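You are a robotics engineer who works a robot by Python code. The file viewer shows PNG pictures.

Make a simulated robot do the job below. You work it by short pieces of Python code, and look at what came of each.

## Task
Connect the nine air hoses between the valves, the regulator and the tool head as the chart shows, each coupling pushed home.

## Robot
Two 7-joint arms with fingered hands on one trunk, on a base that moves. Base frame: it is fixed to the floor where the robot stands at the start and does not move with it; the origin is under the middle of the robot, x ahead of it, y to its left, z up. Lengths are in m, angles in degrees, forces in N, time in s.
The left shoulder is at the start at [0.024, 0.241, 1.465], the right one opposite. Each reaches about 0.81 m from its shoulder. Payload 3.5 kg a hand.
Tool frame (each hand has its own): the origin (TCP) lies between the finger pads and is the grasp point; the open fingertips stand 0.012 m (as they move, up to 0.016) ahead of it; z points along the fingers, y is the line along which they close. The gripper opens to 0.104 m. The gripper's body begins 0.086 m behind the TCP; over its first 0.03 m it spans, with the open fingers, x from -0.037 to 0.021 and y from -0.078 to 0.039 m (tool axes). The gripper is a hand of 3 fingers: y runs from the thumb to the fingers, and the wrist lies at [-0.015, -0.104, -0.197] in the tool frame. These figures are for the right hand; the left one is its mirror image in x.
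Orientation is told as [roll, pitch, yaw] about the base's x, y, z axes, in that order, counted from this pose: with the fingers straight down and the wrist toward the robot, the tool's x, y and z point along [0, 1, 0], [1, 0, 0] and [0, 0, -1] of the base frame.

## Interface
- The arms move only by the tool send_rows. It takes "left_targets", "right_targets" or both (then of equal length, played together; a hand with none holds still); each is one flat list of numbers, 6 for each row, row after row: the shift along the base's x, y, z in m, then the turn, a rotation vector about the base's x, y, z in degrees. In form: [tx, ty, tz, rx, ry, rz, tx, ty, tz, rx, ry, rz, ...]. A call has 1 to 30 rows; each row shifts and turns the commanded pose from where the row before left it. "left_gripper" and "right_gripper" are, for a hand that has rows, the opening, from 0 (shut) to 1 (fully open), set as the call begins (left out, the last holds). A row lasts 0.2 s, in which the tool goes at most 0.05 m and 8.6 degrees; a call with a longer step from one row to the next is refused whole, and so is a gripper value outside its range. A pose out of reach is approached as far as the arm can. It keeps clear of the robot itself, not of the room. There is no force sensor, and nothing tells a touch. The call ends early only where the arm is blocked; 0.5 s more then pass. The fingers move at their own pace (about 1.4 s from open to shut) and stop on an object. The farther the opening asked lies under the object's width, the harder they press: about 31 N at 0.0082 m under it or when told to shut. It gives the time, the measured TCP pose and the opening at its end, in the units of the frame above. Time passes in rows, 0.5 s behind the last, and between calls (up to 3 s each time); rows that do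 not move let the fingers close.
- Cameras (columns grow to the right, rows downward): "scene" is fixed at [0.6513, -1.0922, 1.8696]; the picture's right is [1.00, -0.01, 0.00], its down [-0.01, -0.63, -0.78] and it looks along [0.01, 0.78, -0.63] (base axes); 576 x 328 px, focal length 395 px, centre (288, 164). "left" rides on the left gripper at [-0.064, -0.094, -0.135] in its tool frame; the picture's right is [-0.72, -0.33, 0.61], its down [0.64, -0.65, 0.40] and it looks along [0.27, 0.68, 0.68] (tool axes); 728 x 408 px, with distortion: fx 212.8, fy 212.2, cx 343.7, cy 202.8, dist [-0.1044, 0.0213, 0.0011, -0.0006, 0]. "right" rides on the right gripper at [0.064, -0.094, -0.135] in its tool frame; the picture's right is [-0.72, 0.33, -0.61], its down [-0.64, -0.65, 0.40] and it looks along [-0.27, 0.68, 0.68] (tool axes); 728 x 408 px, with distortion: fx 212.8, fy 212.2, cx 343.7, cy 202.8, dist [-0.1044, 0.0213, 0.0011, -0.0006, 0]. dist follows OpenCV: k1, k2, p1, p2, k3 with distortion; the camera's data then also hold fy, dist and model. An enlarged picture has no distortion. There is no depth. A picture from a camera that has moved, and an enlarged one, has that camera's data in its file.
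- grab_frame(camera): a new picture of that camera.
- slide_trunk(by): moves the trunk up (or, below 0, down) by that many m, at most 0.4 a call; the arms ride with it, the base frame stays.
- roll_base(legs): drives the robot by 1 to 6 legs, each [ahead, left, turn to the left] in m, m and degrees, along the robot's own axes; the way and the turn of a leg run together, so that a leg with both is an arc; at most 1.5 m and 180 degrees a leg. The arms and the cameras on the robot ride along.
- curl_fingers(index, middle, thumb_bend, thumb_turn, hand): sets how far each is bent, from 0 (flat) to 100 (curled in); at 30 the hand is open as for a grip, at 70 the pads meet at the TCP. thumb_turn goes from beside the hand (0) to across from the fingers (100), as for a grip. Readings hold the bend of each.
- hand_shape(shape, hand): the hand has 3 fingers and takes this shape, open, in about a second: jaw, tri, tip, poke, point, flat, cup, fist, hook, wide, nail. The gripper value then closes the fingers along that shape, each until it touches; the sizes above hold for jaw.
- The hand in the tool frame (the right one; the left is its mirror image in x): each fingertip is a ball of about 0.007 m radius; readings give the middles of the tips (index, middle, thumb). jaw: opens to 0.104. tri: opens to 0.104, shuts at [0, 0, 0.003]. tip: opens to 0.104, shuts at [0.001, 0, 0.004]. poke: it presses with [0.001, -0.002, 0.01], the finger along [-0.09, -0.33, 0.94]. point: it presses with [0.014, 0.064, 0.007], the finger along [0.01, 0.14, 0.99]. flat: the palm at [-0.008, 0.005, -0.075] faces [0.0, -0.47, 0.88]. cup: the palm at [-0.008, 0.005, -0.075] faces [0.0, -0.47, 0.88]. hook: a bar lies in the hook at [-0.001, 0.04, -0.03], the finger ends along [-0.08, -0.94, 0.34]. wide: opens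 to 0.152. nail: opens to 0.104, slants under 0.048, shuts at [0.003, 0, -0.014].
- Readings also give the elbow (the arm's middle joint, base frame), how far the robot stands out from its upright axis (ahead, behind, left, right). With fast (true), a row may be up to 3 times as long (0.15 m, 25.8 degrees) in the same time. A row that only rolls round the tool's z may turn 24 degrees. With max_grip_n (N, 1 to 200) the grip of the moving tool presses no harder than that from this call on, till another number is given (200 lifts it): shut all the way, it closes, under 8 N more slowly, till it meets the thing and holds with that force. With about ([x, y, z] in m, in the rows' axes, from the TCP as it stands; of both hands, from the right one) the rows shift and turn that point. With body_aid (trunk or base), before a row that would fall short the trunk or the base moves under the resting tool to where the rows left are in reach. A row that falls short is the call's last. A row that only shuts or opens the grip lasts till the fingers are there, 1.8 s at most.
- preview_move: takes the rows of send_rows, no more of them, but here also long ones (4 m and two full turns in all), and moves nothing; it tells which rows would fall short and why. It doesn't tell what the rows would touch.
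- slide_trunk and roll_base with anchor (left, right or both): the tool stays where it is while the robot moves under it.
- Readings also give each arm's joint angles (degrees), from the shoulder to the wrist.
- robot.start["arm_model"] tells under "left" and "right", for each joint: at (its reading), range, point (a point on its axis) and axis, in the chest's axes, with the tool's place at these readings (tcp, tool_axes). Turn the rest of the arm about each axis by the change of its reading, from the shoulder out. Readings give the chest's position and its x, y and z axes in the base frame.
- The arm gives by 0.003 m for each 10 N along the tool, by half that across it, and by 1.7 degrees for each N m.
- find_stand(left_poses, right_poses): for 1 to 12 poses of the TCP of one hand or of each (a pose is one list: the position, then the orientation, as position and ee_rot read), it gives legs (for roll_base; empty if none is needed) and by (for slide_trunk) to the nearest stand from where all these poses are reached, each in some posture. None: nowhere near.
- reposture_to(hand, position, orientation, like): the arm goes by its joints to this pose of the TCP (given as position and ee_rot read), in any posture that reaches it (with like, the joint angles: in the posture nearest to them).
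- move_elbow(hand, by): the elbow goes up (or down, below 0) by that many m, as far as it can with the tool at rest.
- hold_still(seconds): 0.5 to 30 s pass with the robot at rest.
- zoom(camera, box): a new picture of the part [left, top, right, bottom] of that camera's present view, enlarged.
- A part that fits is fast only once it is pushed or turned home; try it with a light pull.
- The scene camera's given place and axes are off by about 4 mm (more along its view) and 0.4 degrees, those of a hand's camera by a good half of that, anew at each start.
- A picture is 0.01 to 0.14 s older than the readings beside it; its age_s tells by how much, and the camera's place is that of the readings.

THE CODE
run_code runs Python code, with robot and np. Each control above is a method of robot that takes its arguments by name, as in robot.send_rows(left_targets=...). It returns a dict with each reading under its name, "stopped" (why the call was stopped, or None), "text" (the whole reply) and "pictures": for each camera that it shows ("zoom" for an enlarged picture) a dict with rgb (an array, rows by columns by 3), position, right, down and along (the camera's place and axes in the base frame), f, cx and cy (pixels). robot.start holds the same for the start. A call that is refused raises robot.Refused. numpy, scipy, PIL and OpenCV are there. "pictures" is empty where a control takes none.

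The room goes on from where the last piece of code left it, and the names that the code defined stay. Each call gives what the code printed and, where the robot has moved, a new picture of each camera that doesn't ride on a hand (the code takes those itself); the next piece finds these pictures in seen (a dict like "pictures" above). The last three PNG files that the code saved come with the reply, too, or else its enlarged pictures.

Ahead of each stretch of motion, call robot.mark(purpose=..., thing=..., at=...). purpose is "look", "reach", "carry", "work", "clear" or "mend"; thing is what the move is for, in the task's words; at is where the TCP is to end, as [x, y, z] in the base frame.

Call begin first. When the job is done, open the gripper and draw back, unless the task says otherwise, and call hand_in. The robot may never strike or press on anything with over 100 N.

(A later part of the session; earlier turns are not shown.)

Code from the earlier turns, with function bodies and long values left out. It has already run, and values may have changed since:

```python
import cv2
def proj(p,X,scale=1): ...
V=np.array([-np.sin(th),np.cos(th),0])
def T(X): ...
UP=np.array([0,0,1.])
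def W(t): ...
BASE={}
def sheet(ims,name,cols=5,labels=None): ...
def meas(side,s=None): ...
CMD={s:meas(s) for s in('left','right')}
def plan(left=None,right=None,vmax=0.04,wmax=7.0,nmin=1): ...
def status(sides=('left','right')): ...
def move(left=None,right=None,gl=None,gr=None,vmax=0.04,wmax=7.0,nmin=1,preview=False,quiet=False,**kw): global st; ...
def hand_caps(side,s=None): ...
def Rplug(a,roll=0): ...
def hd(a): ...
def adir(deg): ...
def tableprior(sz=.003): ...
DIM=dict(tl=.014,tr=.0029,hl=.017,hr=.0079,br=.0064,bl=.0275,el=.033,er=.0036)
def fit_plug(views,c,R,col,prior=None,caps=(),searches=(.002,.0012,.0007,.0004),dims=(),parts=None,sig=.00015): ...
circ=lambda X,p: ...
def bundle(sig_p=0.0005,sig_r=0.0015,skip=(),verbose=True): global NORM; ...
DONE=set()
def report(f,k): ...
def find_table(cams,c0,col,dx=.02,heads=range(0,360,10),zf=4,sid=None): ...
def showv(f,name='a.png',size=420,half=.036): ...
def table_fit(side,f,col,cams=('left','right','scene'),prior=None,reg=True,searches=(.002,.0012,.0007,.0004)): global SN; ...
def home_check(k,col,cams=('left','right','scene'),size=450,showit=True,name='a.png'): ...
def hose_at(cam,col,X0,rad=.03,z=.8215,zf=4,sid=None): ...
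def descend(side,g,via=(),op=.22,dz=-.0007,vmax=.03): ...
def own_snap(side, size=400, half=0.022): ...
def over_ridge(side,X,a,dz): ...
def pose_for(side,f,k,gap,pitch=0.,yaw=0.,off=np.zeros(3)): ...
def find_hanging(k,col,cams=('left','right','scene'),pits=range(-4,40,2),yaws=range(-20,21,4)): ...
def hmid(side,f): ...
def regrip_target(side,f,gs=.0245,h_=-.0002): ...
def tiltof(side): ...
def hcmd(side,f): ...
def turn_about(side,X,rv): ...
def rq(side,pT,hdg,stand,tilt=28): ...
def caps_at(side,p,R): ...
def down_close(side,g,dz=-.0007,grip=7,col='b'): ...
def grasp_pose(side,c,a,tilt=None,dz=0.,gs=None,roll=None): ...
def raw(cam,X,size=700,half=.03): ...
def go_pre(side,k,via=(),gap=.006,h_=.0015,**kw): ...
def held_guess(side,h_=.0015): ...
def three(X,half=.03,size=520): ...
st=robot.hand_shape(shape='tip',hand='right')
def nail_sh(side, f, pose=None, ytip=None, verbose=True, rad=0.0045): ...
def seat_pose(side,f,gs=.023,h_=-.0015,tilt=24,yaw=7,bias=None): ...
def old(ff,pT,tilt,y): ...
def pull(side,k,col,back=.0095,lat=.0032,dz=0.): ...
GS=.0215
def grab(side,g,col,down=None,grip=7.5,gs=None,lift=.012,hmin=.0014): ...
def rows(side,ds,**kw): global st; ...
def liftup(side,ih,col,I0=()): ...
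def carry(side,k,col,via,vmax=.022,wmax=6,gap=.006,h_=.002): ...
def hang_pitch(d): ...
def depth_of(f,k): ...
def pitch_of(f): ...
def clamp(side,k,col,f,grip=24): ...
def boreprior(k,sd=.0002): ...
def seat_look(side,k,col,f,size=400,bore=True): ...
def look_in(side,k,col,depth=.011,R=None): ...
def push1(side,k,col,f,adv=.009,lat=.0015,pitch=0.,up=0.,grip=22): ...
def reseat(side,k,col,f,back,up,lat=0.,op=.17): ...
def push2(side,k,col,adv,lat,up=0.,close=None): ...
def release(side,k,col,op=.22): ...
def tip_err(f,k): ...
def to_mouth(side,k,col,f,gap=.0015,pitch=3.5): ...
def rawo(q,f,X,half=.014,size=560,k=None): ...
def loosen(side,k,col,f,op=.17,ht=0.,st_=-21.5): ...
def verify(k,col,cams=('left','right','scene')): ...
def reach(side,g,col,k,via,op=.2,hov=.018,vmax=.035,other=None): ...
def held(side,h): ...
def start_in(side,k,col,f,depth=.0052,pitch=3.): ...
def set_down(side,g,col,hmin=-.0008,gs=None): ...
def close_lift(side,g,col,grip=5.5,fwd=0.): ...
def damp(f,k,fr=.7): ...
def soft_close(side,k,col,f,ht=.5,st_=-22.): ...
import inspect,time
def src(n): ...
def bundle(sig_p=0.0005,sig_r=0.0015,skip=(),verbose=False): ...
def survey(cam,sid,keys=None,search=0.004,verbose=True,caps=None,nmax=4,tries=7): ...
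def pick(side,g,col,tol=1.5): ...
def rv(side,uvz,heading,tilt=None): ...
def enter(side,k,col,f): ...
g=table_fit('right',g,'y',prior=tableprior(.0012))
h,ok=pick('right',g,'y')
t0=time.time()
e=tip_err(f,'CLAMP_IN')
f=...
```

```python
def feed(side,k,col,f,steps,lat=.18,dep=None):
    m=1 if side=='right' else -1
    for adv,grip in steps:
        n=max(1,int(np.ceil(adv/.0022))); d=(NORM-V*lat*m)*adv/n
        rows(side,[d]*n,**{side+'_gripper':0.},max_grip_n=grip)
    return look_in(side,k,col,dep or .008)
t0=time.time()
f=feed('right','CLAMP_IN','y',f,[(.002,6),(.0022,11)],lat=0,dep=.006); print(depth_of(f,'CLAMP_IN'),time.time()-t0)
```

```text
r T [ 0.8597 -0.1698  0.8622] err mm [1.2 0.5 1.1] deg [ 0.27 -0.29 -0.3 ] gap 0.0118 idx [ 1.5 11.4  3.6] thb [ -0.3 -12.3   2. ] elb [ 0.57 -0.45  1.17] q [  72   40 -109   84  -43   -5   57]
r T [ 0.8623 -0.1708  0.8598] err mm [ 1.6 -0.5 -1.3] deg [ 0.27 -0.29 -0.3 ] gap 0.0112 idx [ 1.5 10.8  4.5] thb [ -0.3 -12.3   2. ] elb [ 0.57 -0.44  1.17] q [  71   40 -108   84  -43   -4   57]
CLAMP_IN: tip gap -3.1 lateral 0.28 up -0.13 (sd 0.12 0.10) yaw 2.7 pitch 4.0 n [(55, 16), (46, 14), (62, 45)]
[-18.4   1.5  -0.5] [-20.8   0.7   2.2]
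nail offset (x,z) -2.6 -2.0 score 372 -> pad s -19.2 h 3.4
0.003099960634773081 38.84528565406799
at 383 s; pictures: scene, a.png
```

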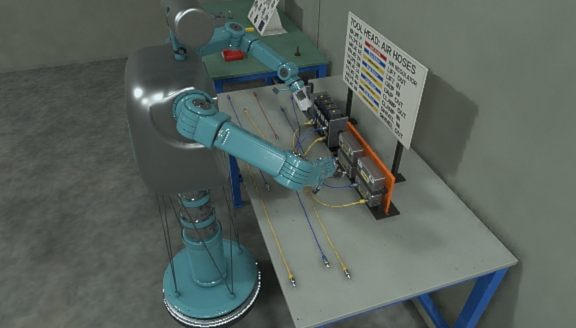

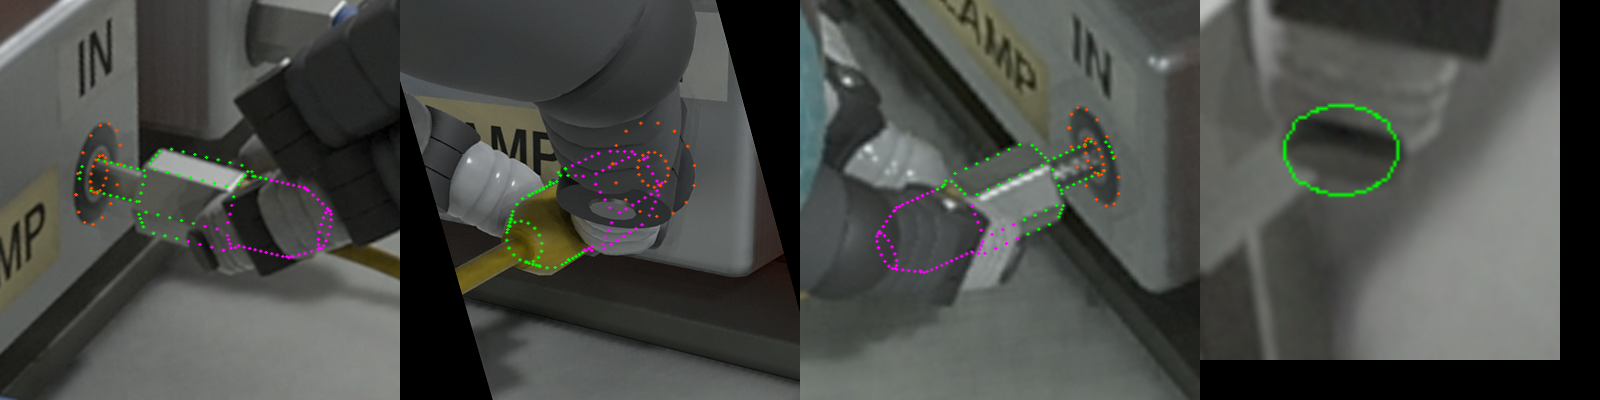

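```python
t0=time.time()
f['nail'][2]=2.8
f=loosen('right','CLAMP_IN','y',f,ht=.6); print(depth_of(f,'CLAMP_IN'),f['nail'],time.time()-t0)
```

```text
r T [ 0.8629 -0.1707  0.8578] err mm [ 2.4 -0.2  0.5] deg [-0.27 -0.31 -0.17] gap 0.0198 idx [-0.5 15.9  3.6] thb [  0.3 -17.6   2.6] elb [ 0.6  -0.41  1.2 ] q [  80   34 -116   72  -35   17   65]
CLAMP_IN: tip gap -4.6 lateral 0.13 up 0.24 (sd 0.13 0.11) yaw 0.1 pitch 6.8 n [(57, 34), (58, 44), (32, 15)]
[-21.3  -0.7  -0.7] [-23.7  -0.7  -0.7]
nail offset (x,z) -1.2 -0.2 score 383 -> pad s -23.4 h -0.0
0.004627074224759048 [-23.4352  21.8499  -0.0437] 31.277774572372437
at 386 s; pictures: scene, a.png
```

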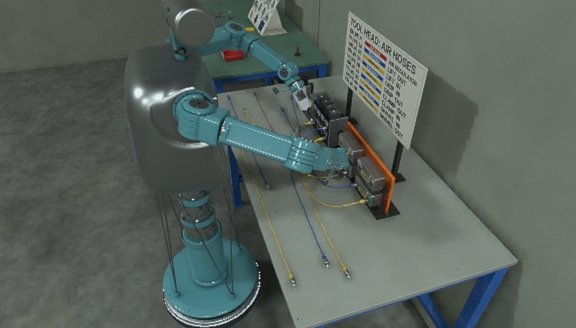

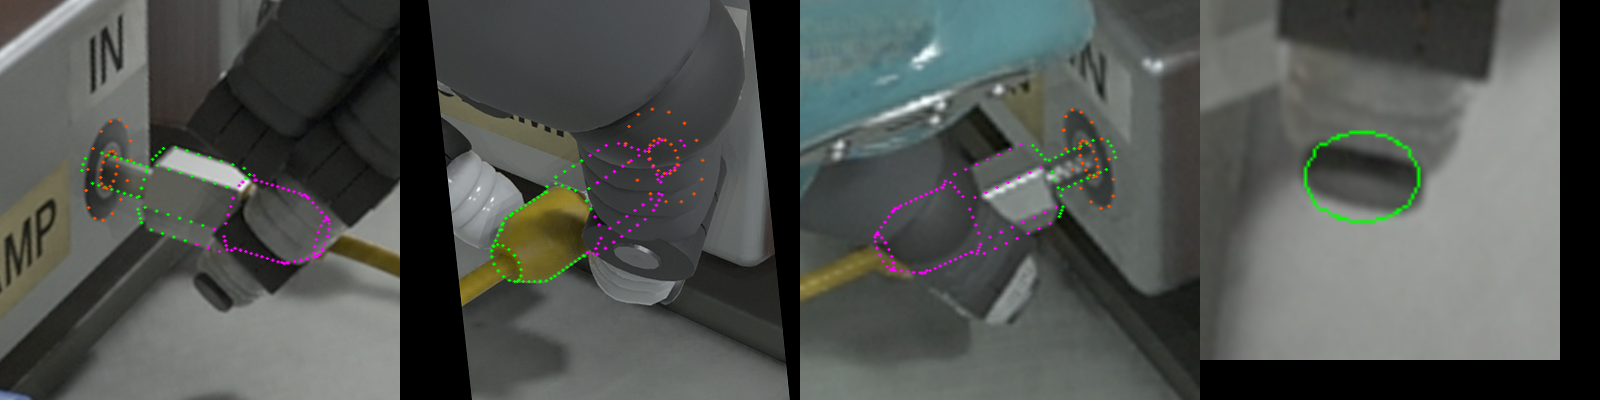

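```python
k='CLAMP_IN'
a=f['R'][:,0]
f2=fit_plug(f['vs'],f['c']-a*.0015,f['R'],'y',caps=hand_caps('left')+hand_caps('right'),prior=boreprior(k),searches=(.0008,.0005,.0004)); report(f2,k); f2['vs']=f['vs']
r,im=nail_sh('right',f2); f2['nail']=r; print(hmid('right',f2))
if f2['nail'][2]<.3: rows('right',[UP*(.8-f2['nail'][2])/1000])
rows('right',[np.zeros(3)]*3,right_gripper=0.,max_grip_n=6.5)
f=seat_look('right',k,'y',f2)
```

```text
CLAMP_IN: tip gap -4.0 lateral 0.25 up 0.02 (sd 0.12 0.09) yaw 1.3 pitch 5.7 n [(55, 26), (57, 43), (30, 15)]
nail offset (x,z) -1.2 -0.2 score 383 -> pad s -22.3 h -0.6
[-20.7  -0.1  -1.2]
r T [ 0.8625 -0.1703  0.8598] err mm [2.  0.2 1.1] deg [-0.11  0.11 -0.17] gap 0.0198 idx [-0.5 15.9  3.6] thb [  0.3 -17.6   2.6] elb [ 0.6  -0.42  1.2 ] q [  81   34 -116   72  -35   17   65]
r T [ 0.8623 -0.1704  0.8594] err mm [1.7 0.1 0.7] deg [-0.11  0.11 -0.17] gap 0.0129 idx [ 1.1 10.8  2.9] thb [  0.2 -12.4   2. ] elb [ 0.6  -0.42  1.2 ] q [  81   34 -116   72  -35   17   65]
CLAMP_IN: tip gap -3.3 lateral 0.15 up 0.22 (sd 0.13 0.10) yaw 1.2 pitch 7.3 n [(58, 46), (44, 31), (22, 12)]
[-20.6   0.1   0.7] [-22.3  -0.1   0.9]
nail offset (x,z) -1.6 -1.4 score 360 -> pad s -21.8 h 3.0
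at 388 s; pictures: scene, a.png
```

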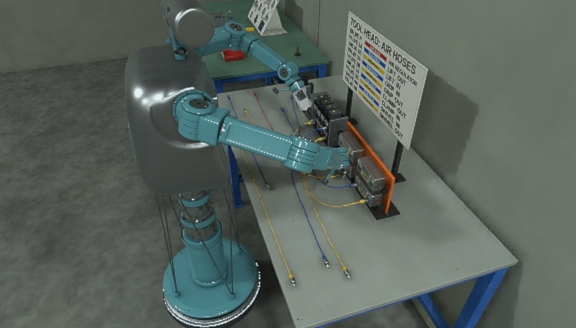

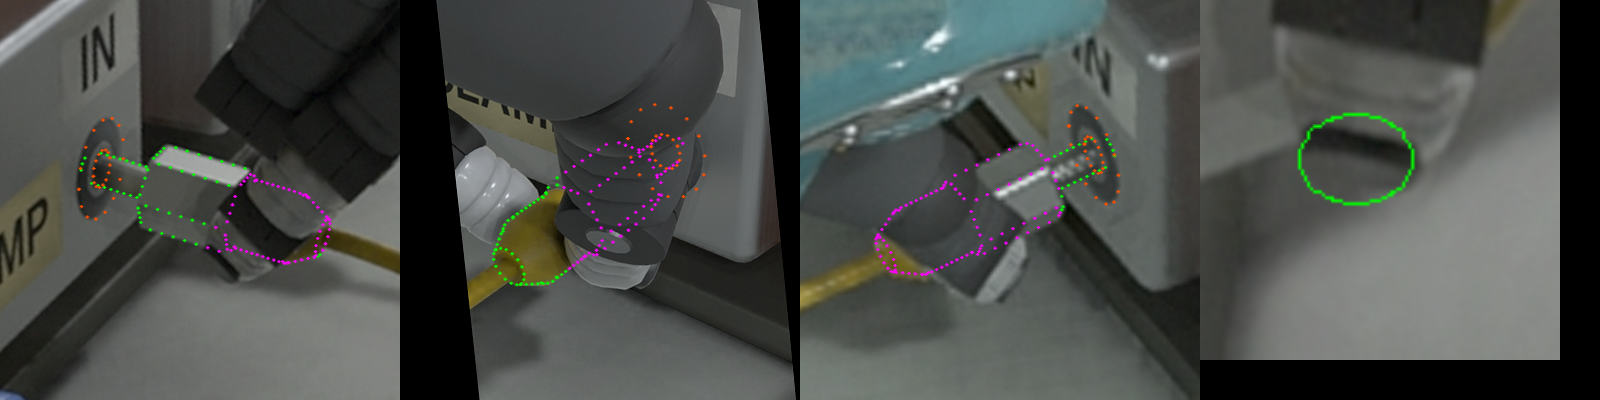

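```python
Xb=f['c']-f['R'][:,0]*.021
sheet([rawo(q,f,Xb,half=.02,size=560,k=k) for q in f['vs']],'a.png',3)
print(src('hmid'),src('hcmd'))
```

```text
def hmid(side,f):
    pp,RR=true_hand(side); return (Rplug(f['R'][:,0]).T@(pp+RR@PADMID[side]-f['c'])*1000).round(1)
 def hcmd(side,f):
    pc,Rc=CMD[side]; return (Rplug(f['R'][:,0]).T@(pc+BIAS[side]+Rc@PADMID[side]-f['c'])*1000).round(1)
at 388 s; pictures: a.png
```

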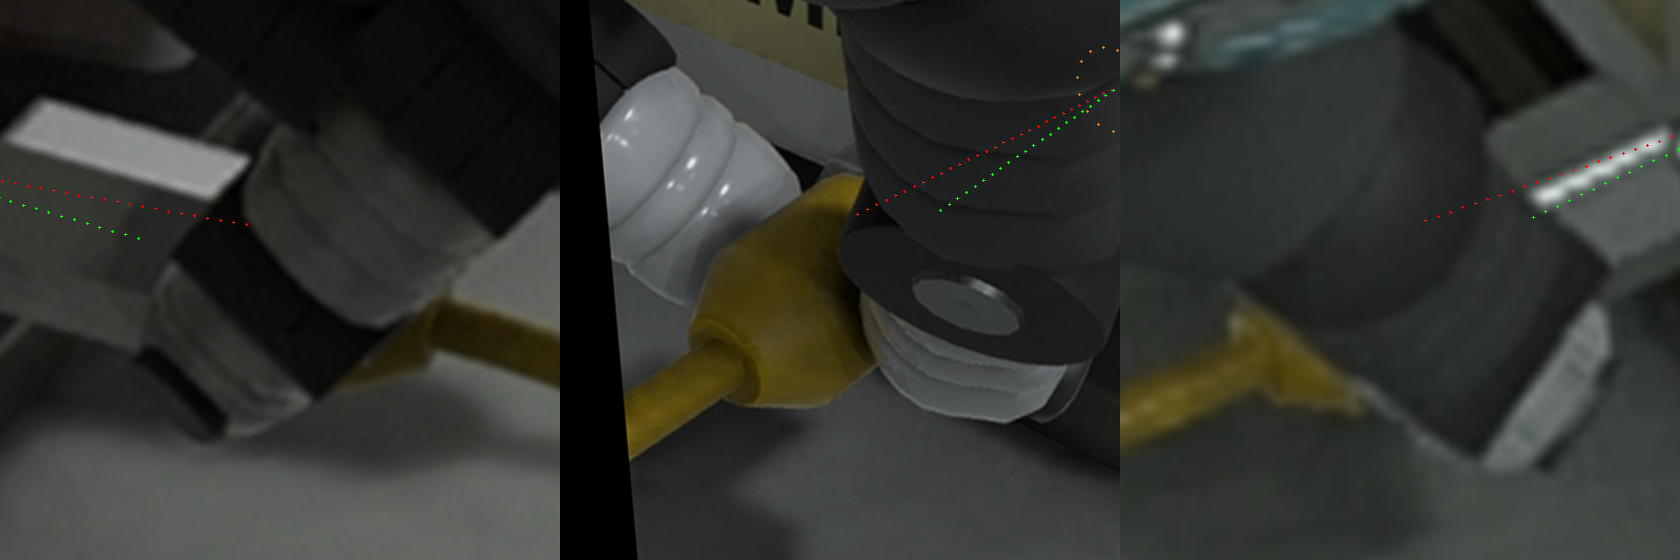

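```python
def ballview(side,f,s=-.021,half=.02,size=560,hs=(-.002,0,.002),dy=.0118):
    Rp=Rplug(f['R'][:,0]); X=f['c']+Rp[:,0]*s; out=[]; pp,RR=meas(side); y=RR[:,1]-UP*RR[2,1]
    for q in f['vs']:
        d=X-q['position']; D=np.linalg.norm(d); d/=D; r=np.cross(d,UP); r/=np.linalg.norm(r); up=np.cross(r,d)
        s_=np.linspace(-half,half,size); G=X+s_[None,:,None]*r-s_[:,None,None]*up
        uv=proj(q,G.reshape(-1,3)).reshape(size,size,2).astype(np.float32); im=cv2.remap(q['rgb'],uv[...,0],uv[...,1],cv2.INTER_CUBIC)
        im=np.clip(255*(im/255.)**.6,0,255).astype(np.uint8)
        for sg in(1,-1):
            for h_,cl in zip(hs,((255,60,60),(0,255,0),(60,120,255))):
                w=X+y*dy*sg+Rp[:,2]*h_-q['position']; z=w@d; c_=np.array([w@r,-(w@up)])/z*D/half*size/2+size/2; rad=.007/z*D/half*size/2
                for t in np.arange(0.2,2.95,.12): cv2.circle(im,(int(c_[0]+rad*np.cos(t)),int(c_[1]+rad*np.sin(t))),1,cl,-1)
        out.append(im)
    return out
sheet(ballview('right',f),'a.png',3); print(DIM)
```

```text
{'tl': 0.014, 'tr': 0.0029, 'hl': 0.017, 'hr': 0.0078, 'br': 0.0064, 'bl': 0.0275, 'el': 0.0328, 'er': 0.0035}
at 388 s; pictures: a.png
```

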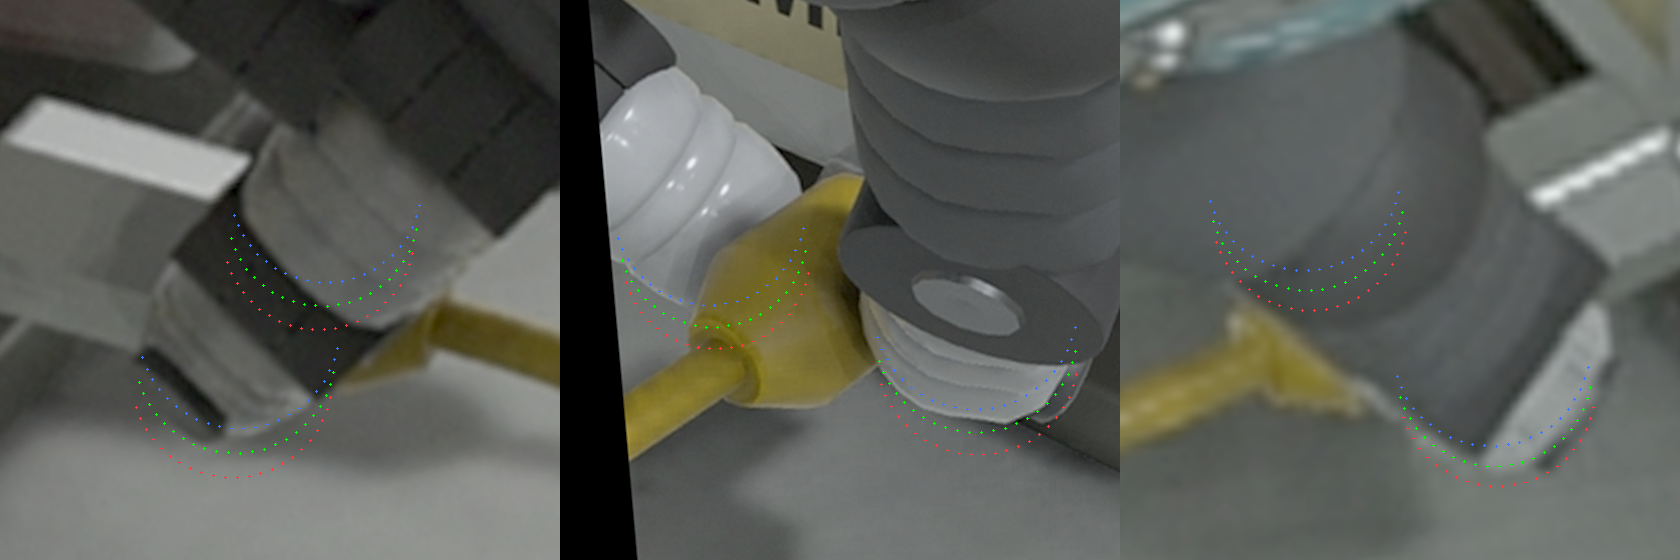

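```python
t0=time.time()
f=push1('right','CLAMP_IN','y',f,adv=.0115,up=-.0005); print(depth_of(f,'CLAMP_IN'),f['nail'],time.time()-t0)
sheet(ballview('right',f,size=420),'b.png',3)
```

```text
r T [ 0.8681 -0.1714  0.8628] err mm [-4.2 -0.1 -0.2] deg [-0.03  0.21  0.16] gap 0.0098 idx [1.7 8.6 3.2] thb [  2.1 -12.2   1.6] elb [ 0.61 -0.4   1.2 ] q [  81   30 -115   64  -35   28   72]
CLAMP_IN: tip gap -7.9 lateral -0.01 up -0.04 (sd 0.23 0.15) yaw 1.2 pitch 2.0 n [(68, 32), (43, 24), (28, 9)]
[-19.5  -0.2   1. ] [-15.3  -0.8   1.7]
nail offset (x,z) -3.0 0.2 score 363 -> pad s -18.4 h 2.3
0.00786417038800014 [-18.4307  14.9017   2.3055] 34.37983560562134
at 390 s; pictures: scene, a.png, b.png
```

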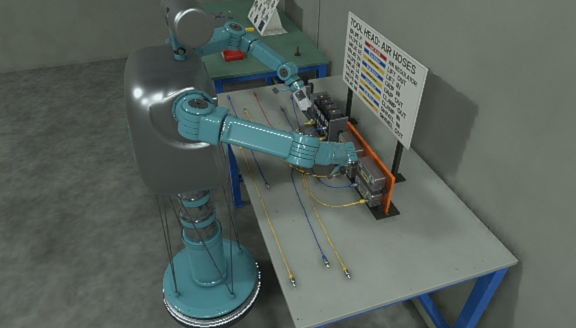

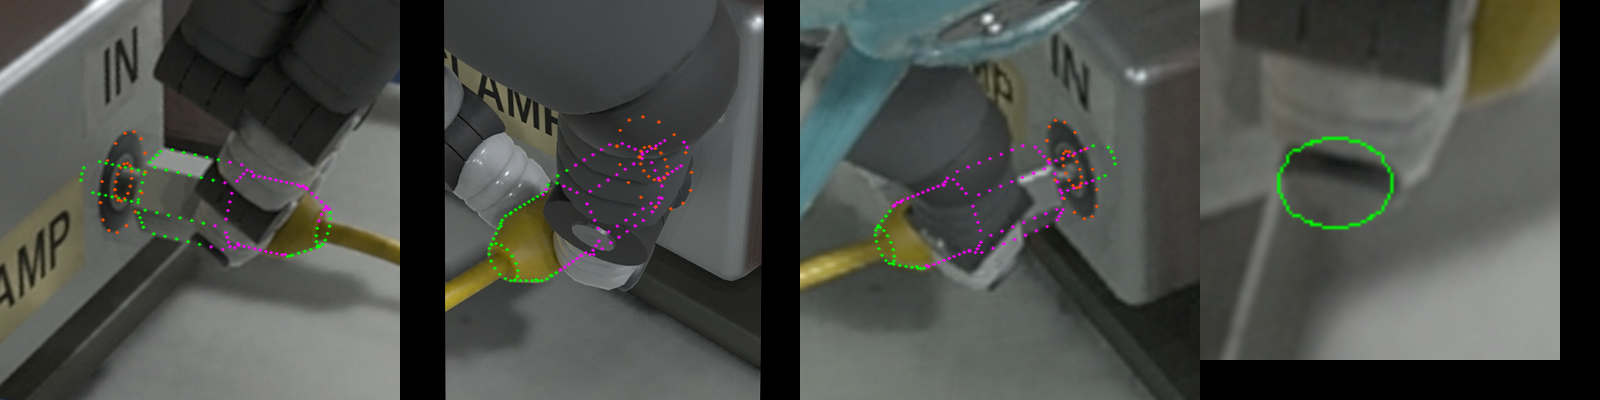

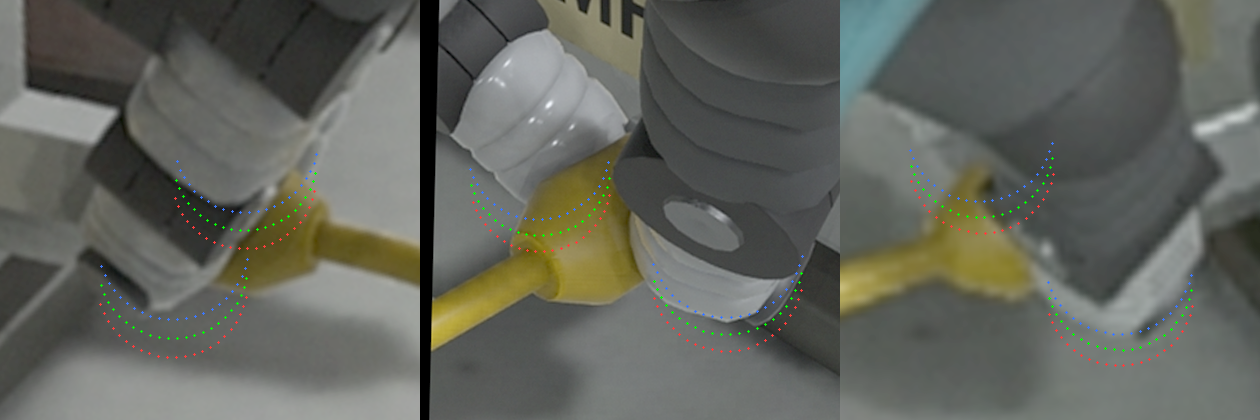

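```python
t0=time.time()
f=reseat('right','CLAMP_IN','y',f,back=.0055,up=-.0012,lat=.0005); print(depth_of(f,'CLAMP_IN'),f['nail'],time.time()-t0)
sheet(ballview('right',f,size=420,dy=.0165),'b.png',3)
```

```text
r T [ 0.8688 -0.1718  0.8619] err mm [ 2.  -1.1  0.1] deg [ 0.01 -0.19 -0.24] gap 0.0161 idx [ 0.2 15.   3.7] thb [  1.2 -16.8   2.9] elb [ 0.61 -0.4   1.2 ] q [  81   30 -115   65  -35   27   72]
CLAMP_IN: tip gap -8.8 lateral 0.16 up 0.27 (sd 0.18 0.13) yaw 1.3 pitch 2.4 n [(67, 42), (62, 31), (26, 15)]
[-19.6  -1.2   0.9] [-21.8  -0.3   0.7]
nail offset (x,z) -2.2 0.6 score 377 -> pad s -19.6 h 0.8
0.008803173663247458 [-19.6243  20.697    0.8195] 28.239990949630737
at 392 s; pictures: scene, a.png, b.png
```

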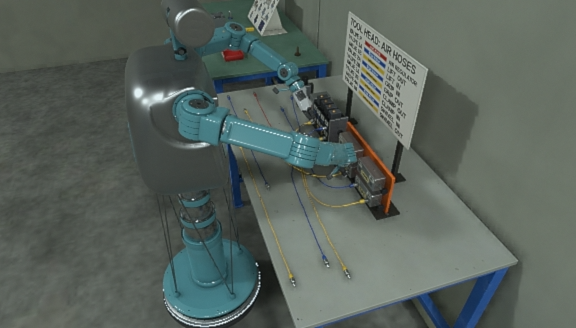

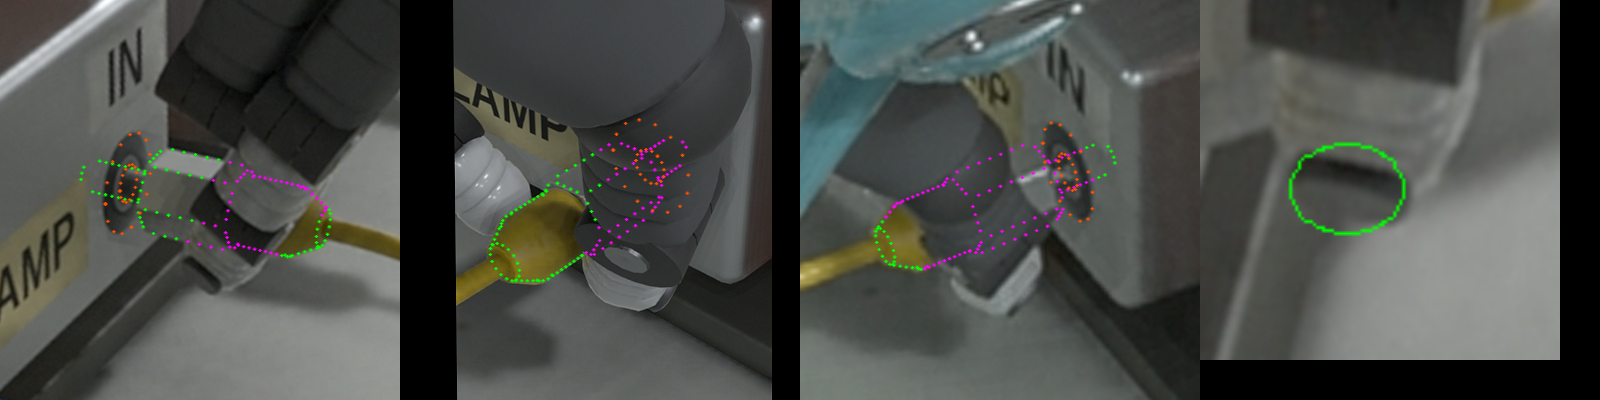

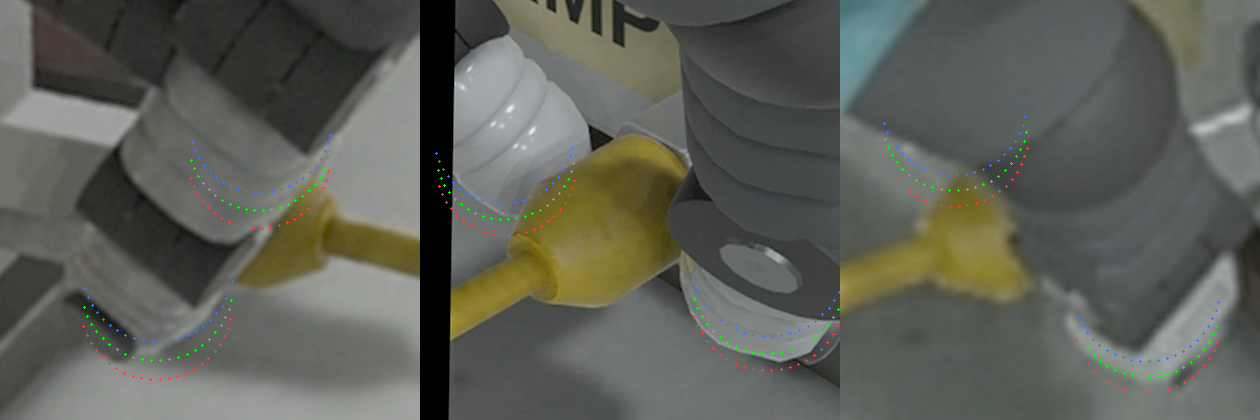

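```python
t0=time.time()
rows('right',[-NORM*.0009],right_gripper=.13)
f=push2('right','CLAMP_IN','y',.012,.002,close=24); print(depth_of(f,'CLAMP_IN'),f['nail'],time.time()-t0)
```

```text
r T [ 0.8673 -0.1717  0.862 ] err mm [ 1.5 -0.9  0.2] deg [ 0.01 -0.19 -0.24] gap 0.0141 idx [-0.1 13.5  3.8] thb [  0.1 -13.9   2.7] elb [ 0.61 -0.4   1.2 ] q [  81   30 -115   65  -35   26   72]
r T [ 0.8715 -0.1724  0.8626] err mm [-6.4  0.4  0.8] deg [-0.05  0.41  0.17] gap 0.0096 idx [ 2.6 11.4  3.9] thb [ 3.9 -9.8  2.1] elb [ 0.61 -0.4   1.2 ] q [  81   29 -114   62  -34   29   71]
CLAMP_IN: tip gap -7.5 lateral 0.11 up 0.53 (sd 0.23 0.18) yaw 2.5 pitch 2.9 n [(73, 16), (46, 30), (28, 3)]
[-15.8  -1.    1.1] [-9.5 -2.   0.1]
nail offset (x,z) 0.8 0.6 score 334 -> pad s -17.9 h 0.2
0.007500045093929789 [-17.9062  16.9515   0.1681] 35.805572748184204
at 395 s; pictures: scene, a.png
```

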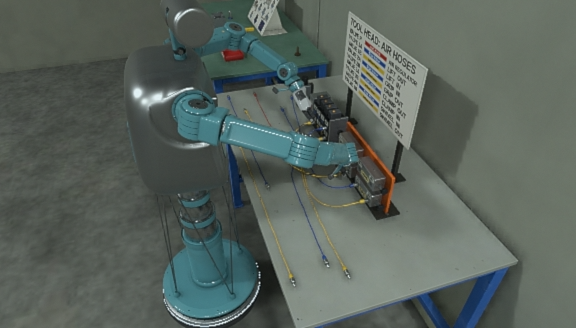

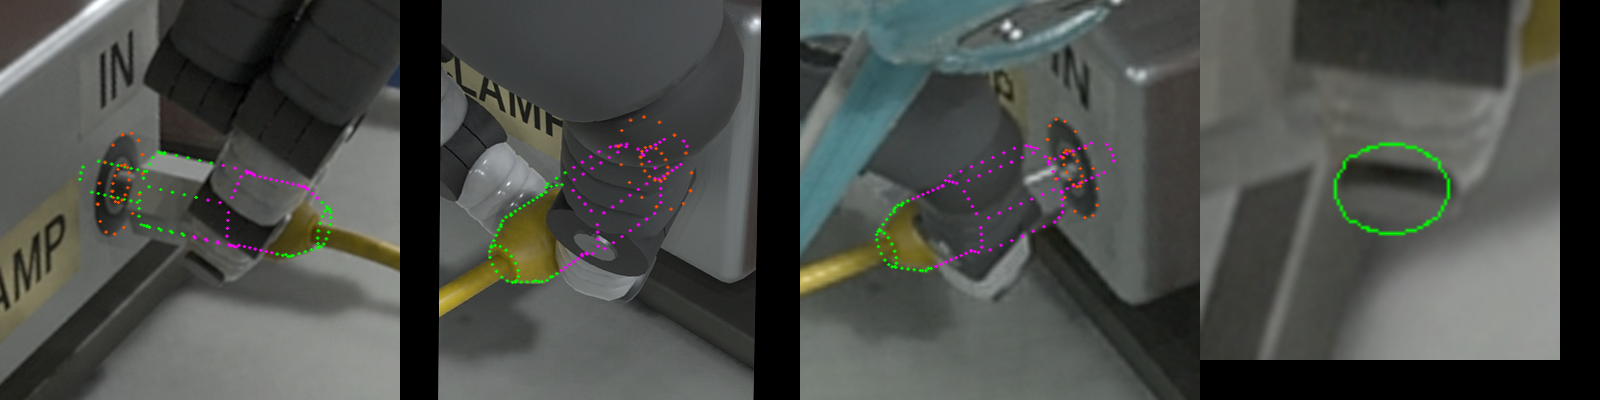

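```python
t0=time.time()
f=push2('right','CLAMP_IN','y',.0035,-.0003); print(depth_of(f,'CLAMP_IN'),f['nail'],time.time()-t0)
```

```text
r T [ 0.8766 -0.1709  0.8623] err mm [-4.8  1.6  0.5] deg [-0.06  0.51  0.27] gap 0.0096 idx [ 1.5 10.2  4.5] thb [ 3.9 -9.8  2.1] elb [ 0.61 -0.39  1.19] q [  80   28 -114   60  -34   30   70]
CLAMP_IN: tip gap -14.4 lateral -0.03 up 0.07 (sd 0.23 0.17) yaw -0.9 pitch 2.7 n [(69, 45), (39, 30), (29, 17)]
[-17.9  -0.    1.3] [-12.8  -3.    0.7]
nail offset (x,z) -0.8 0.6 score 324 -> pad s -19.1 h 0.9
0.014431374698641452 [-19.1392  15.6799   0.9178] 28.742711782455444
at 396 s; pictures: scene, a.png
```

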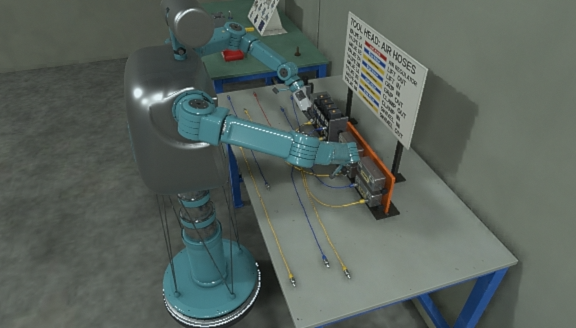

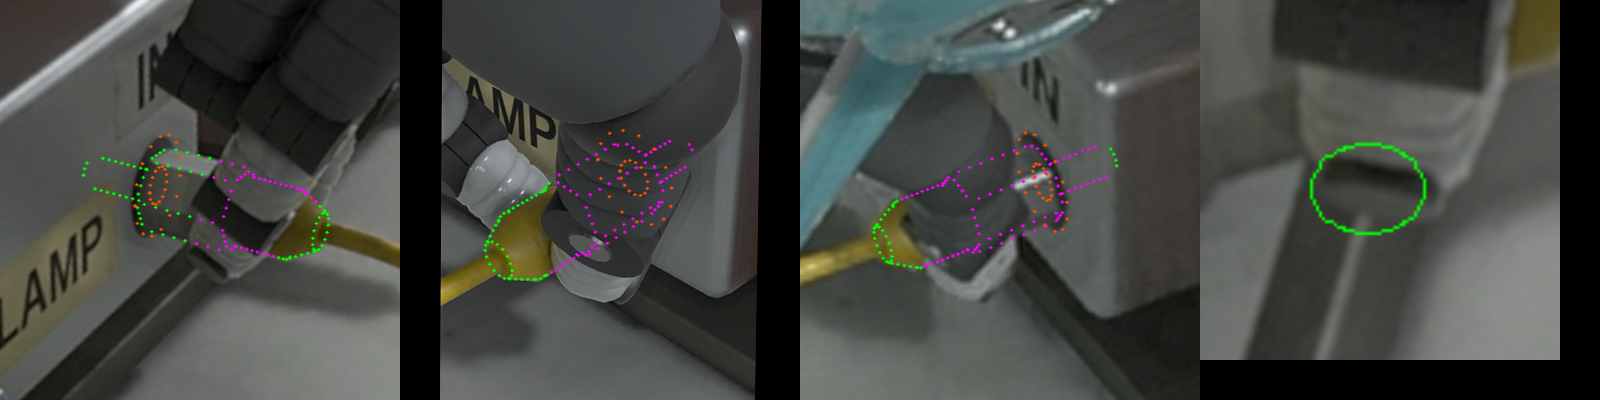

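```python
t0=time.time()
f=pull('right','CLAMP_IN','y',back=.0095,lat=.0025); print(depth_of(f,'CLAMP_IN'))
g=find_table(['scene','left'],W((.576,-.105,.8277)),'b',dx=.016,heads=range(250,291,10),zf=6)
showv(g,'b.png',size=400)
for tl in(30,38,45):
    TILT=tl
    pg,Rg=grasp_pose('right',g['c'],g['R'][:,0])
    via=[(CMD['right'][0]+UP*.028-NORM*.014,CMD['right'][1]),rv('right',(.76,-.16,.92),-22,28),rv('right',(.62,-.12,.895),-72,tl-3)]
    move(right=via+[(pg+UP*.032,Rg),(pg+UP*.018,Rg),(pg,Rg)],preview=True)
print(time.time()-t0)
```

```text
r T [ 0.8733 -0.1719  0.8623] err mm [ 1.5 -2.   0.5] deg [-0.29 -0.21 -0.14] gap 0.0109 idx [ 0.7 11.7  2.6] thb [  2.1 -10.6   2.2] elb [ 0.61 -0.4   1.2 ] q [  81   29 -114   63  -35   28   71]
CLAMP_IN: tip gap -13.9 lateral -0.06 up 0.08 (sd 0.24 0.16) yaw -1.1 pitch 1.1 n [(66, 39), (43, 26), (24, 12)]
[-20.8  -2.9  -0.2] [-21.8  -0.7   0.1]
nail offset (x,z) -3.2 0.0 score 318 -> pad s -19.9 h 1.5
0.013871103458494972
coarse 11.3 c [ 0.5755 -0.1299  0.8265] head -89.5 pitch 0.3 roll -1.6 n [(127, 65)] sd [0.12 0.47 0.4 ]
16 rows; right hand would fall short: row 12, 13, 14 (row 12: the arm would meet the robot's body; short by 0.011 m and 4.0 degrees; the last pose is in reach with the trunk moved by 0.05 m; with body_aid the robot looks for a place from which the rows are in reach)
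right fingertips at the last pose, as now bent (base frame): [[0.594, 0.072, 0.83], [0.573, 0.089, 0.888], [0.572, 0.067, 0.829]]
16 rows; right hand would fall short: row 12, 13, 14 (row 12: the arm would meet the robot's body; short by 0.02 m and 7.0 degrees; another posture of the arm reaches the last pose; with body_aid the robot looks for a place from which the rows are in reach)
right fingertips at the last pose, as now bent (base frame): [[0.594, 0.072, 0.829], [0.571, 0.097, 0.884], [0.572, 0.067, 0.829]]
16 rows; right hand would fall short: row 11, 12, 13, 14 (row 11: the arm would meet the robot's body; short by 0.005 m and 2.0 degrees; another posture of the arm reaches the last pose; with body_aid the robot looks for a place from which the rows are in reach)
right fingertips at the last pose, as now bent (base frame): [[0.594, 0.072, 0.829], [0.569, 0.103, 0.88], [0.572, 0.067, 0.828]]
33.06055235862732
at 397 s; pictures: scene, a.png, b.png
```

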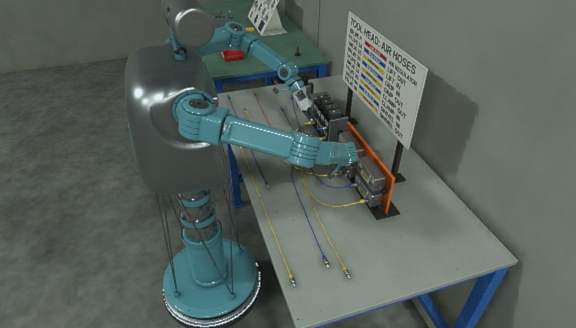

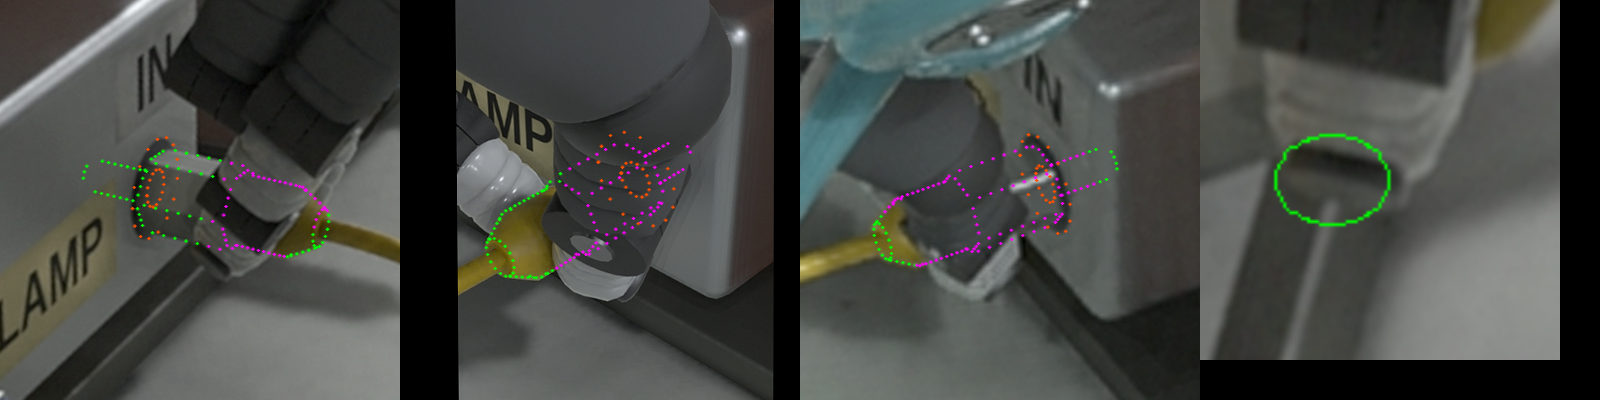

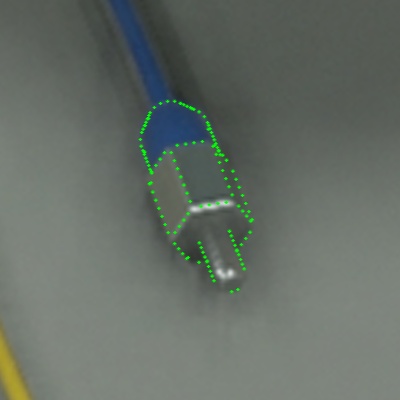

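```python
for dz in(.04,.07,.10):
  for tl in(32,44):
    TILT=tl
    pg,Rg=grasp_pose('right',g['c'],g['R'][:,0])
    via=[(CMD['right'][0]+UP*.028-NORM*.014,CMD['right'][1]),rv('right',(.76,-.16,.92-dz),-22,28),rv('right',(.62,-.12,.895-dz),-72,tl-3)]
    print(dz,tl,end=' '); out=plan(None,via+[(pg+UP*(.032-dz),Rg),(pg-UP*dz,Rg)],.04,7)
    r=robot.preview_move(right_targets=[float(x) for x in out['right'][0].ravel()]); print(r['text'].split('\n')[0][:260])
print({k_:st[k_] for k_ in st if 'chest' in k_ or 'trunk' in k_ or 'stand' in k_})
```

```text
0.04 32 right hand would fall short: row 13, 14 (row 13: the arm would meet the robot's body; short by 0.015 m and 4.0 degrees; another posture of the arm reaches the last pose; with body_aid the robot looks for a place from which the rows are in reach)
0.04 44 every row is in reach
0.07 32 every row is in reach
0.07 44 every row is in reach
0.1 32 every row is in reach
0.1 44 every row is in reach
{'trunk travel left (down, up)': [-0.369, 0.385], 'stands out': [0.591, 0.24, 0.492, 0.44], 'chest position': [0.3185, 0.0662, 1.2746], 'chest axes': [[0.9511, 0.2986, -0.0788], [-0.2995, 0.9541, 0.0001], [0.0752, 0.0235, 0.9969]]}
at 397 s; pictures: scene
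```

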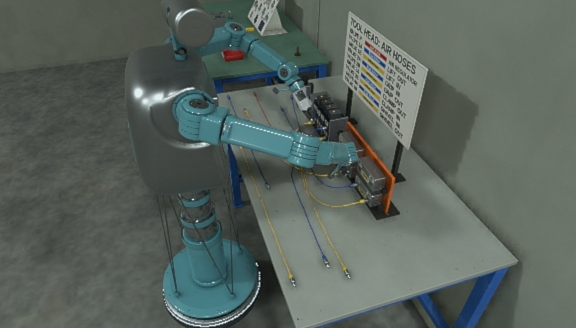

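```python
rows('right',[-NORM*.0025])
DONE.add('CLAMP_IN')
w=release('right','CLAMP_IN','y')
st=robot.slide_trunk(by=.055); BASE.clear(); print(st['stopped'],st['chest position'],st['chest axes'])
for s in('left','right'): CMD[s]=(CMD[s][0]+UP*.055,CMD[s][1])
status()
sheet(verify('CLAMP_IN','y'),'b.png',3)
TILT=44
pg,Rg=grasp_pose('right',g['c'],g['R'][:,0])
via=[rv('right',(.76,-.16,.925),-25,30),rv('right',(.62,-.12,.895),-72,41)]
move(right=via+[(pg+UP*.032,Rg),(pg+UP*.018,Rg),(pg,Rg)],preview=True)
```

```text
r T [ 0.874  -0.1701  0.8613] err mm [ 4.6 -0.2 -0.5] deg [-0.07 -0.39 -0.35] gap 0.01 idx [ 0.5 10.2  4.3] thb [  1.9 -10.9   3. ] elb [ 0.61 -0.4   1.2 ] q [  81   30 -115   64  -35   27   72]
None [0.3089, 0.0628, 1.3301] [[0.9529, 0.2991, -0.05], [-0.2995, 0.9541, 0.0], [0.0477, 0.015, 0.9987]]
l T [0.8337 0.0958 1.0085] err mm [-1.3  0.8 -1.5] deg [ 0.2  -0.3   0.03] gap 0.022 idx [-0.3 18.3  3.9] thb [  0.9 -19.1   3.6] elb [0.55 0.38 1.2 ] q [ 60  39 -66  90  79 -50 -59]
r T [ 0.8717 -0.1686  0.9164] err mm [ 2.4  1.3 -0.4] deg [-0.01  0.01 -0.14] gap 0.0232 idx [ 0.5 18.9  4. ] thb [  0.3 -19.8   2.9] elb [ 0.6  -0.39  1.24] q [  77   28 -109   59  -40   31   73]
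CLAMP_IN: tip gap -13.8 lateral -0.26 up -0.08 (sd 0.13 0.12) yaw -1.2 pitch 0.8 n [(119, 50), (120, 76), (120, 37)]
15 rows; every row is in reach
right fingertips at the last pose, as now bent (base frame): [[0.602, 0.073, 0.83], [0.57, 0.095, 0.872], [0.564, 0.062, 0.83]]
at 400 s; pictures: scene, b.png
```

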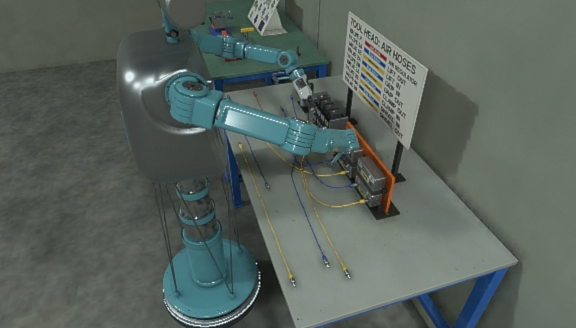

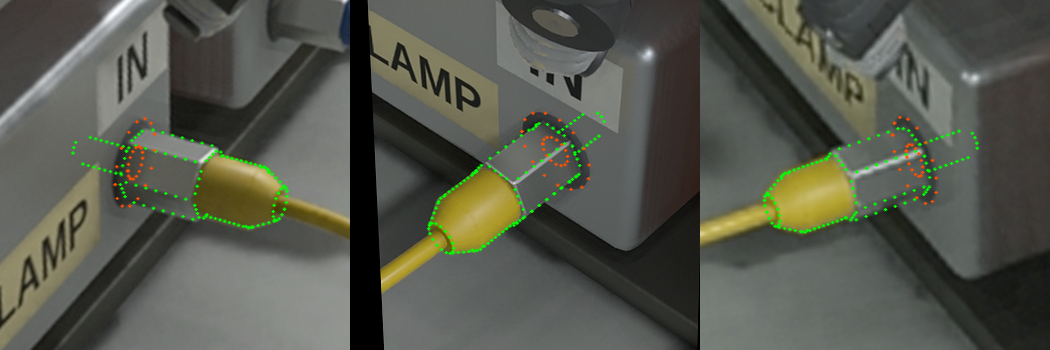

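```python
t0=time.time()
g=reach('right',g,'b','GRIP_IN',via,op=.22,vmax=.035)
print(time.time()-t0)
```

```text
r T [ 0.5769 -0.1036  0.8495] err mm [1.1 1.9 0.1] deg [-0.3  -0.1  -0.01] gap 0.0232 idx [ 0.5 18.9  4. ] thb [  0.3 -19.8   2.9] elb [ 0.56 -0.19  1.15] q [  58  -10 -130   87   36 -115  104]
c [ 0.5753 -0.1316  0.8265] head -88.1 pitch 0.2 roll -2.5 n [(18, 6), (84, 42), (126, 41)] sd [0.1  0.07 0.13] [array([-25.2,  21.9,  20.8]), array([-26.7, -16.8,  20.9])]
[-23.    0.7  20.6] [-25.4   2.5  20.9]
17.42050337791443
at 404 s; pictures: scene, a.png
```

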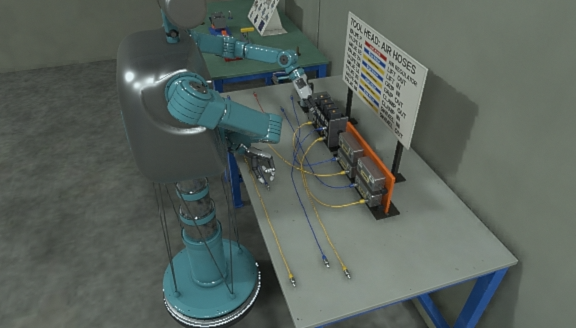

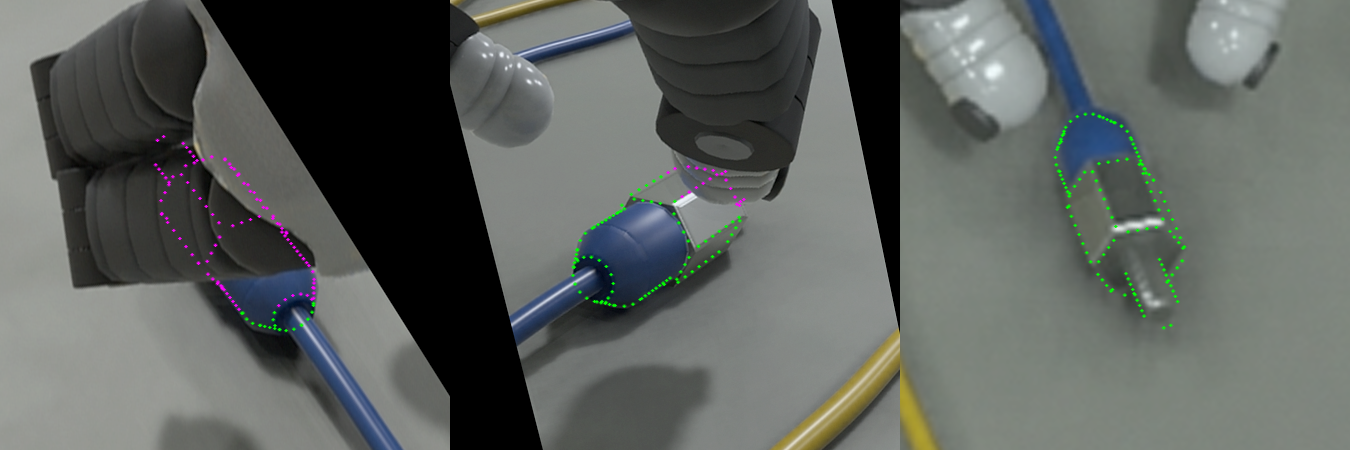

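```python
def pick(side,g,col,tol=1.2):
    g=set_down(side,g,col)
    a=hmid(side,g)*.7+hcmd(side,g)*.3; d=np.zeros(3)
    if abs(a[1])>tol or abs(a[0]+21.8)>1.8:
        Rp=Rplug(adir(hd(g['R'][:,0]))); d=Rp@np.array([(-21.8-a[0])*.8 if abs(a[0]+21.8)>1.8 else 0,-a[1]*.8 if abs(a[1])>tol else 0,0])/1000
        print('trim',(T(d)*1000).round(1))
    rows(side,[d],**{side+'_gripper':.15})
    h=close_lift(side,g,col); ok=held(side,h); return h,ok
t0=time.time()
h,ok=pick('right',g,'b'); print(ok,time.time()-t0)
```

```text
shift [ -2.1  -4.  -21.4]
r T [ 0.5756 -0.1089  0.8311] err mm [2.1 0.5 3.1] deg [-0.2  -0.01 -0.1 ] gap 0.0231 idx [ 0.5 18.9  4. ] thb [ -1.9 -20.3   3.2] elb [ 0.55 -0.2   1.13] q [  54   -8 -129   84   29 -114  101]
c [ 0.5754 -0.1313  0.8266] head -88.7 pitch -0.7 roll -1.3 n [(76, 47), (126, 36)] sd [0.11 0.09 0.12] [array([-20.3,  19.8,   1.6]), array([-18.8, -19.4,   3.2])]
open [-19.   -1.8  -1.2] [-19.9   0.4   1.8]
trim [-0.   1.7  0. ]
r T [ 0.5755 -0.1071  0.8292] err mm [2.  0.6 1.2] deg [-0.4  -0.11 -0.21] gap 0.0209 idx [ 1.  10.4  1.9] thb [-1.2 -9.6  1.1] elb [ 0.55 -0.21  1.12] q [  53   -8 -127   83   27 -114  100]
r T [ 0.5753 -0.1065  0.8297] err mm [1.8 1.2 1.2] deg [-0.4  -0.01 -0.21] gap 0.0183 idx [ 0.9 12.4  2.6] thb [ -1.  -11.6   2.3] elb [ 0.55 -0.21  1.12] q [  52   -7 -126   84   25 -115   98]
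r T [ 0.5755 -0.108   0.8435] err mm [ 2.  -0.3 -1. ] deg [-0.2  -0.11 -0.  ] gap 0.0135 idx [ 0.5 11.8  2.8] thb [ -1.9 -13.    2.9] elb [ 0.56 -0.2   1.14] q [  57   -9 -129   87   32 -115  103]
c [ 0.5759 -0.1323  0.8398] head -88.5 pitch 1.5 roll -11.1 n [(52, 35), (112, 43)] sd [0.1  0.12 0.17] [array([-22.9,  12.1,   2.1]), array([-20.9, -12.7,   3.2])]
[-21.8  -0.2   1.5]
tips apart 24.9
True 34.766173362731934
at 409 s; pictures: scene, a.png
```

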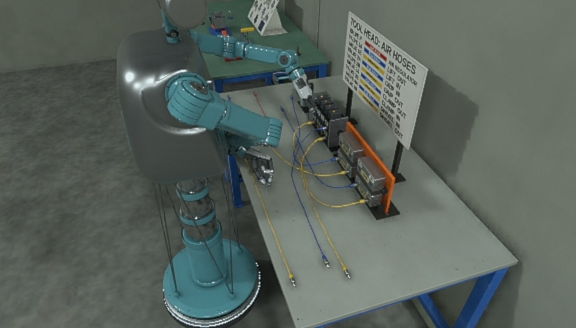

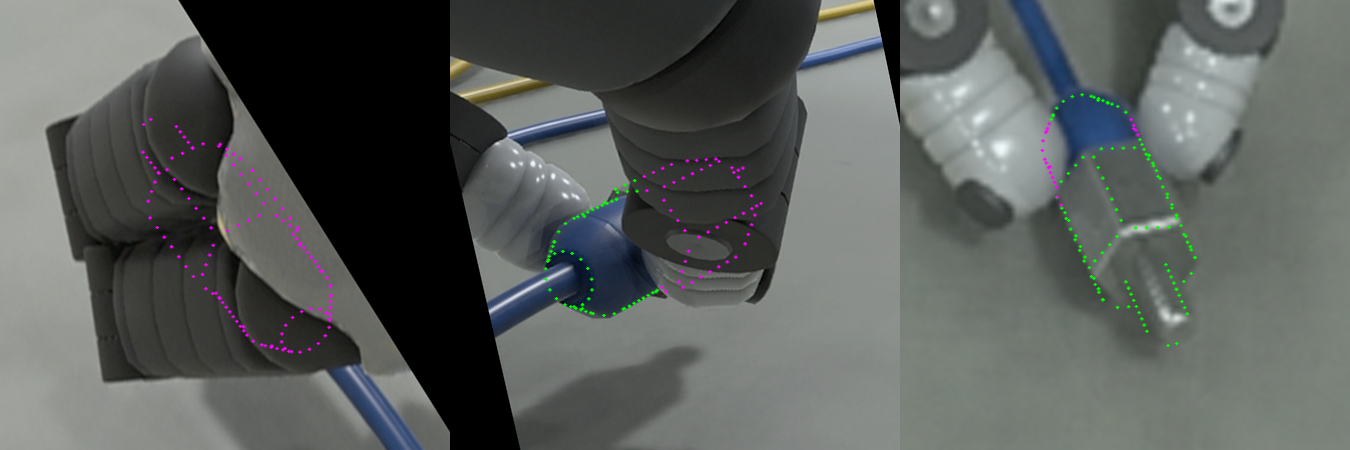

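```python
t0=time.time(); k='GRIP_IN'
via=[rv('right',(.605,-.122,.875),-78),rv('right',(.70,-.155,.92),-43),rv('right',(.79,-.168,.943),-10)]
f=carry('right',k,'b',via,vmax=.017,wmax=5.5,h_=.002); print(held('right',None),time.time()-t0)
```

```text
r T [ 0.8512 -0.1689  0.9419] err mm [0.1 0.5 0.4] deg [-0.1   0.1  -0.17] gap 0.0103 idx [ 0.9 11.4  3.1] thb [ -1.4 -12.2   3.8] elb [ 0.58 -0.44  1.27] q [  81   39 -120   88  -18   -7   46]
GRIP_IN: tip gap 5.0 lateral 1.18 up 1.87 (sd 0.15 0.09) yaw 0.8 pitch 4.9 n [(60, 42), (48, 23), (53, 33)]
[-21.6   0.8   3.4] [-22.4  -0.7   3.3]
nail offset (x,z) -1.2 -0.2 score 404 -> pad s -21.6 h 3.9
tips apart 23.7
True 26.84989619255066
at 413 s; pictures: scene, a.png
```

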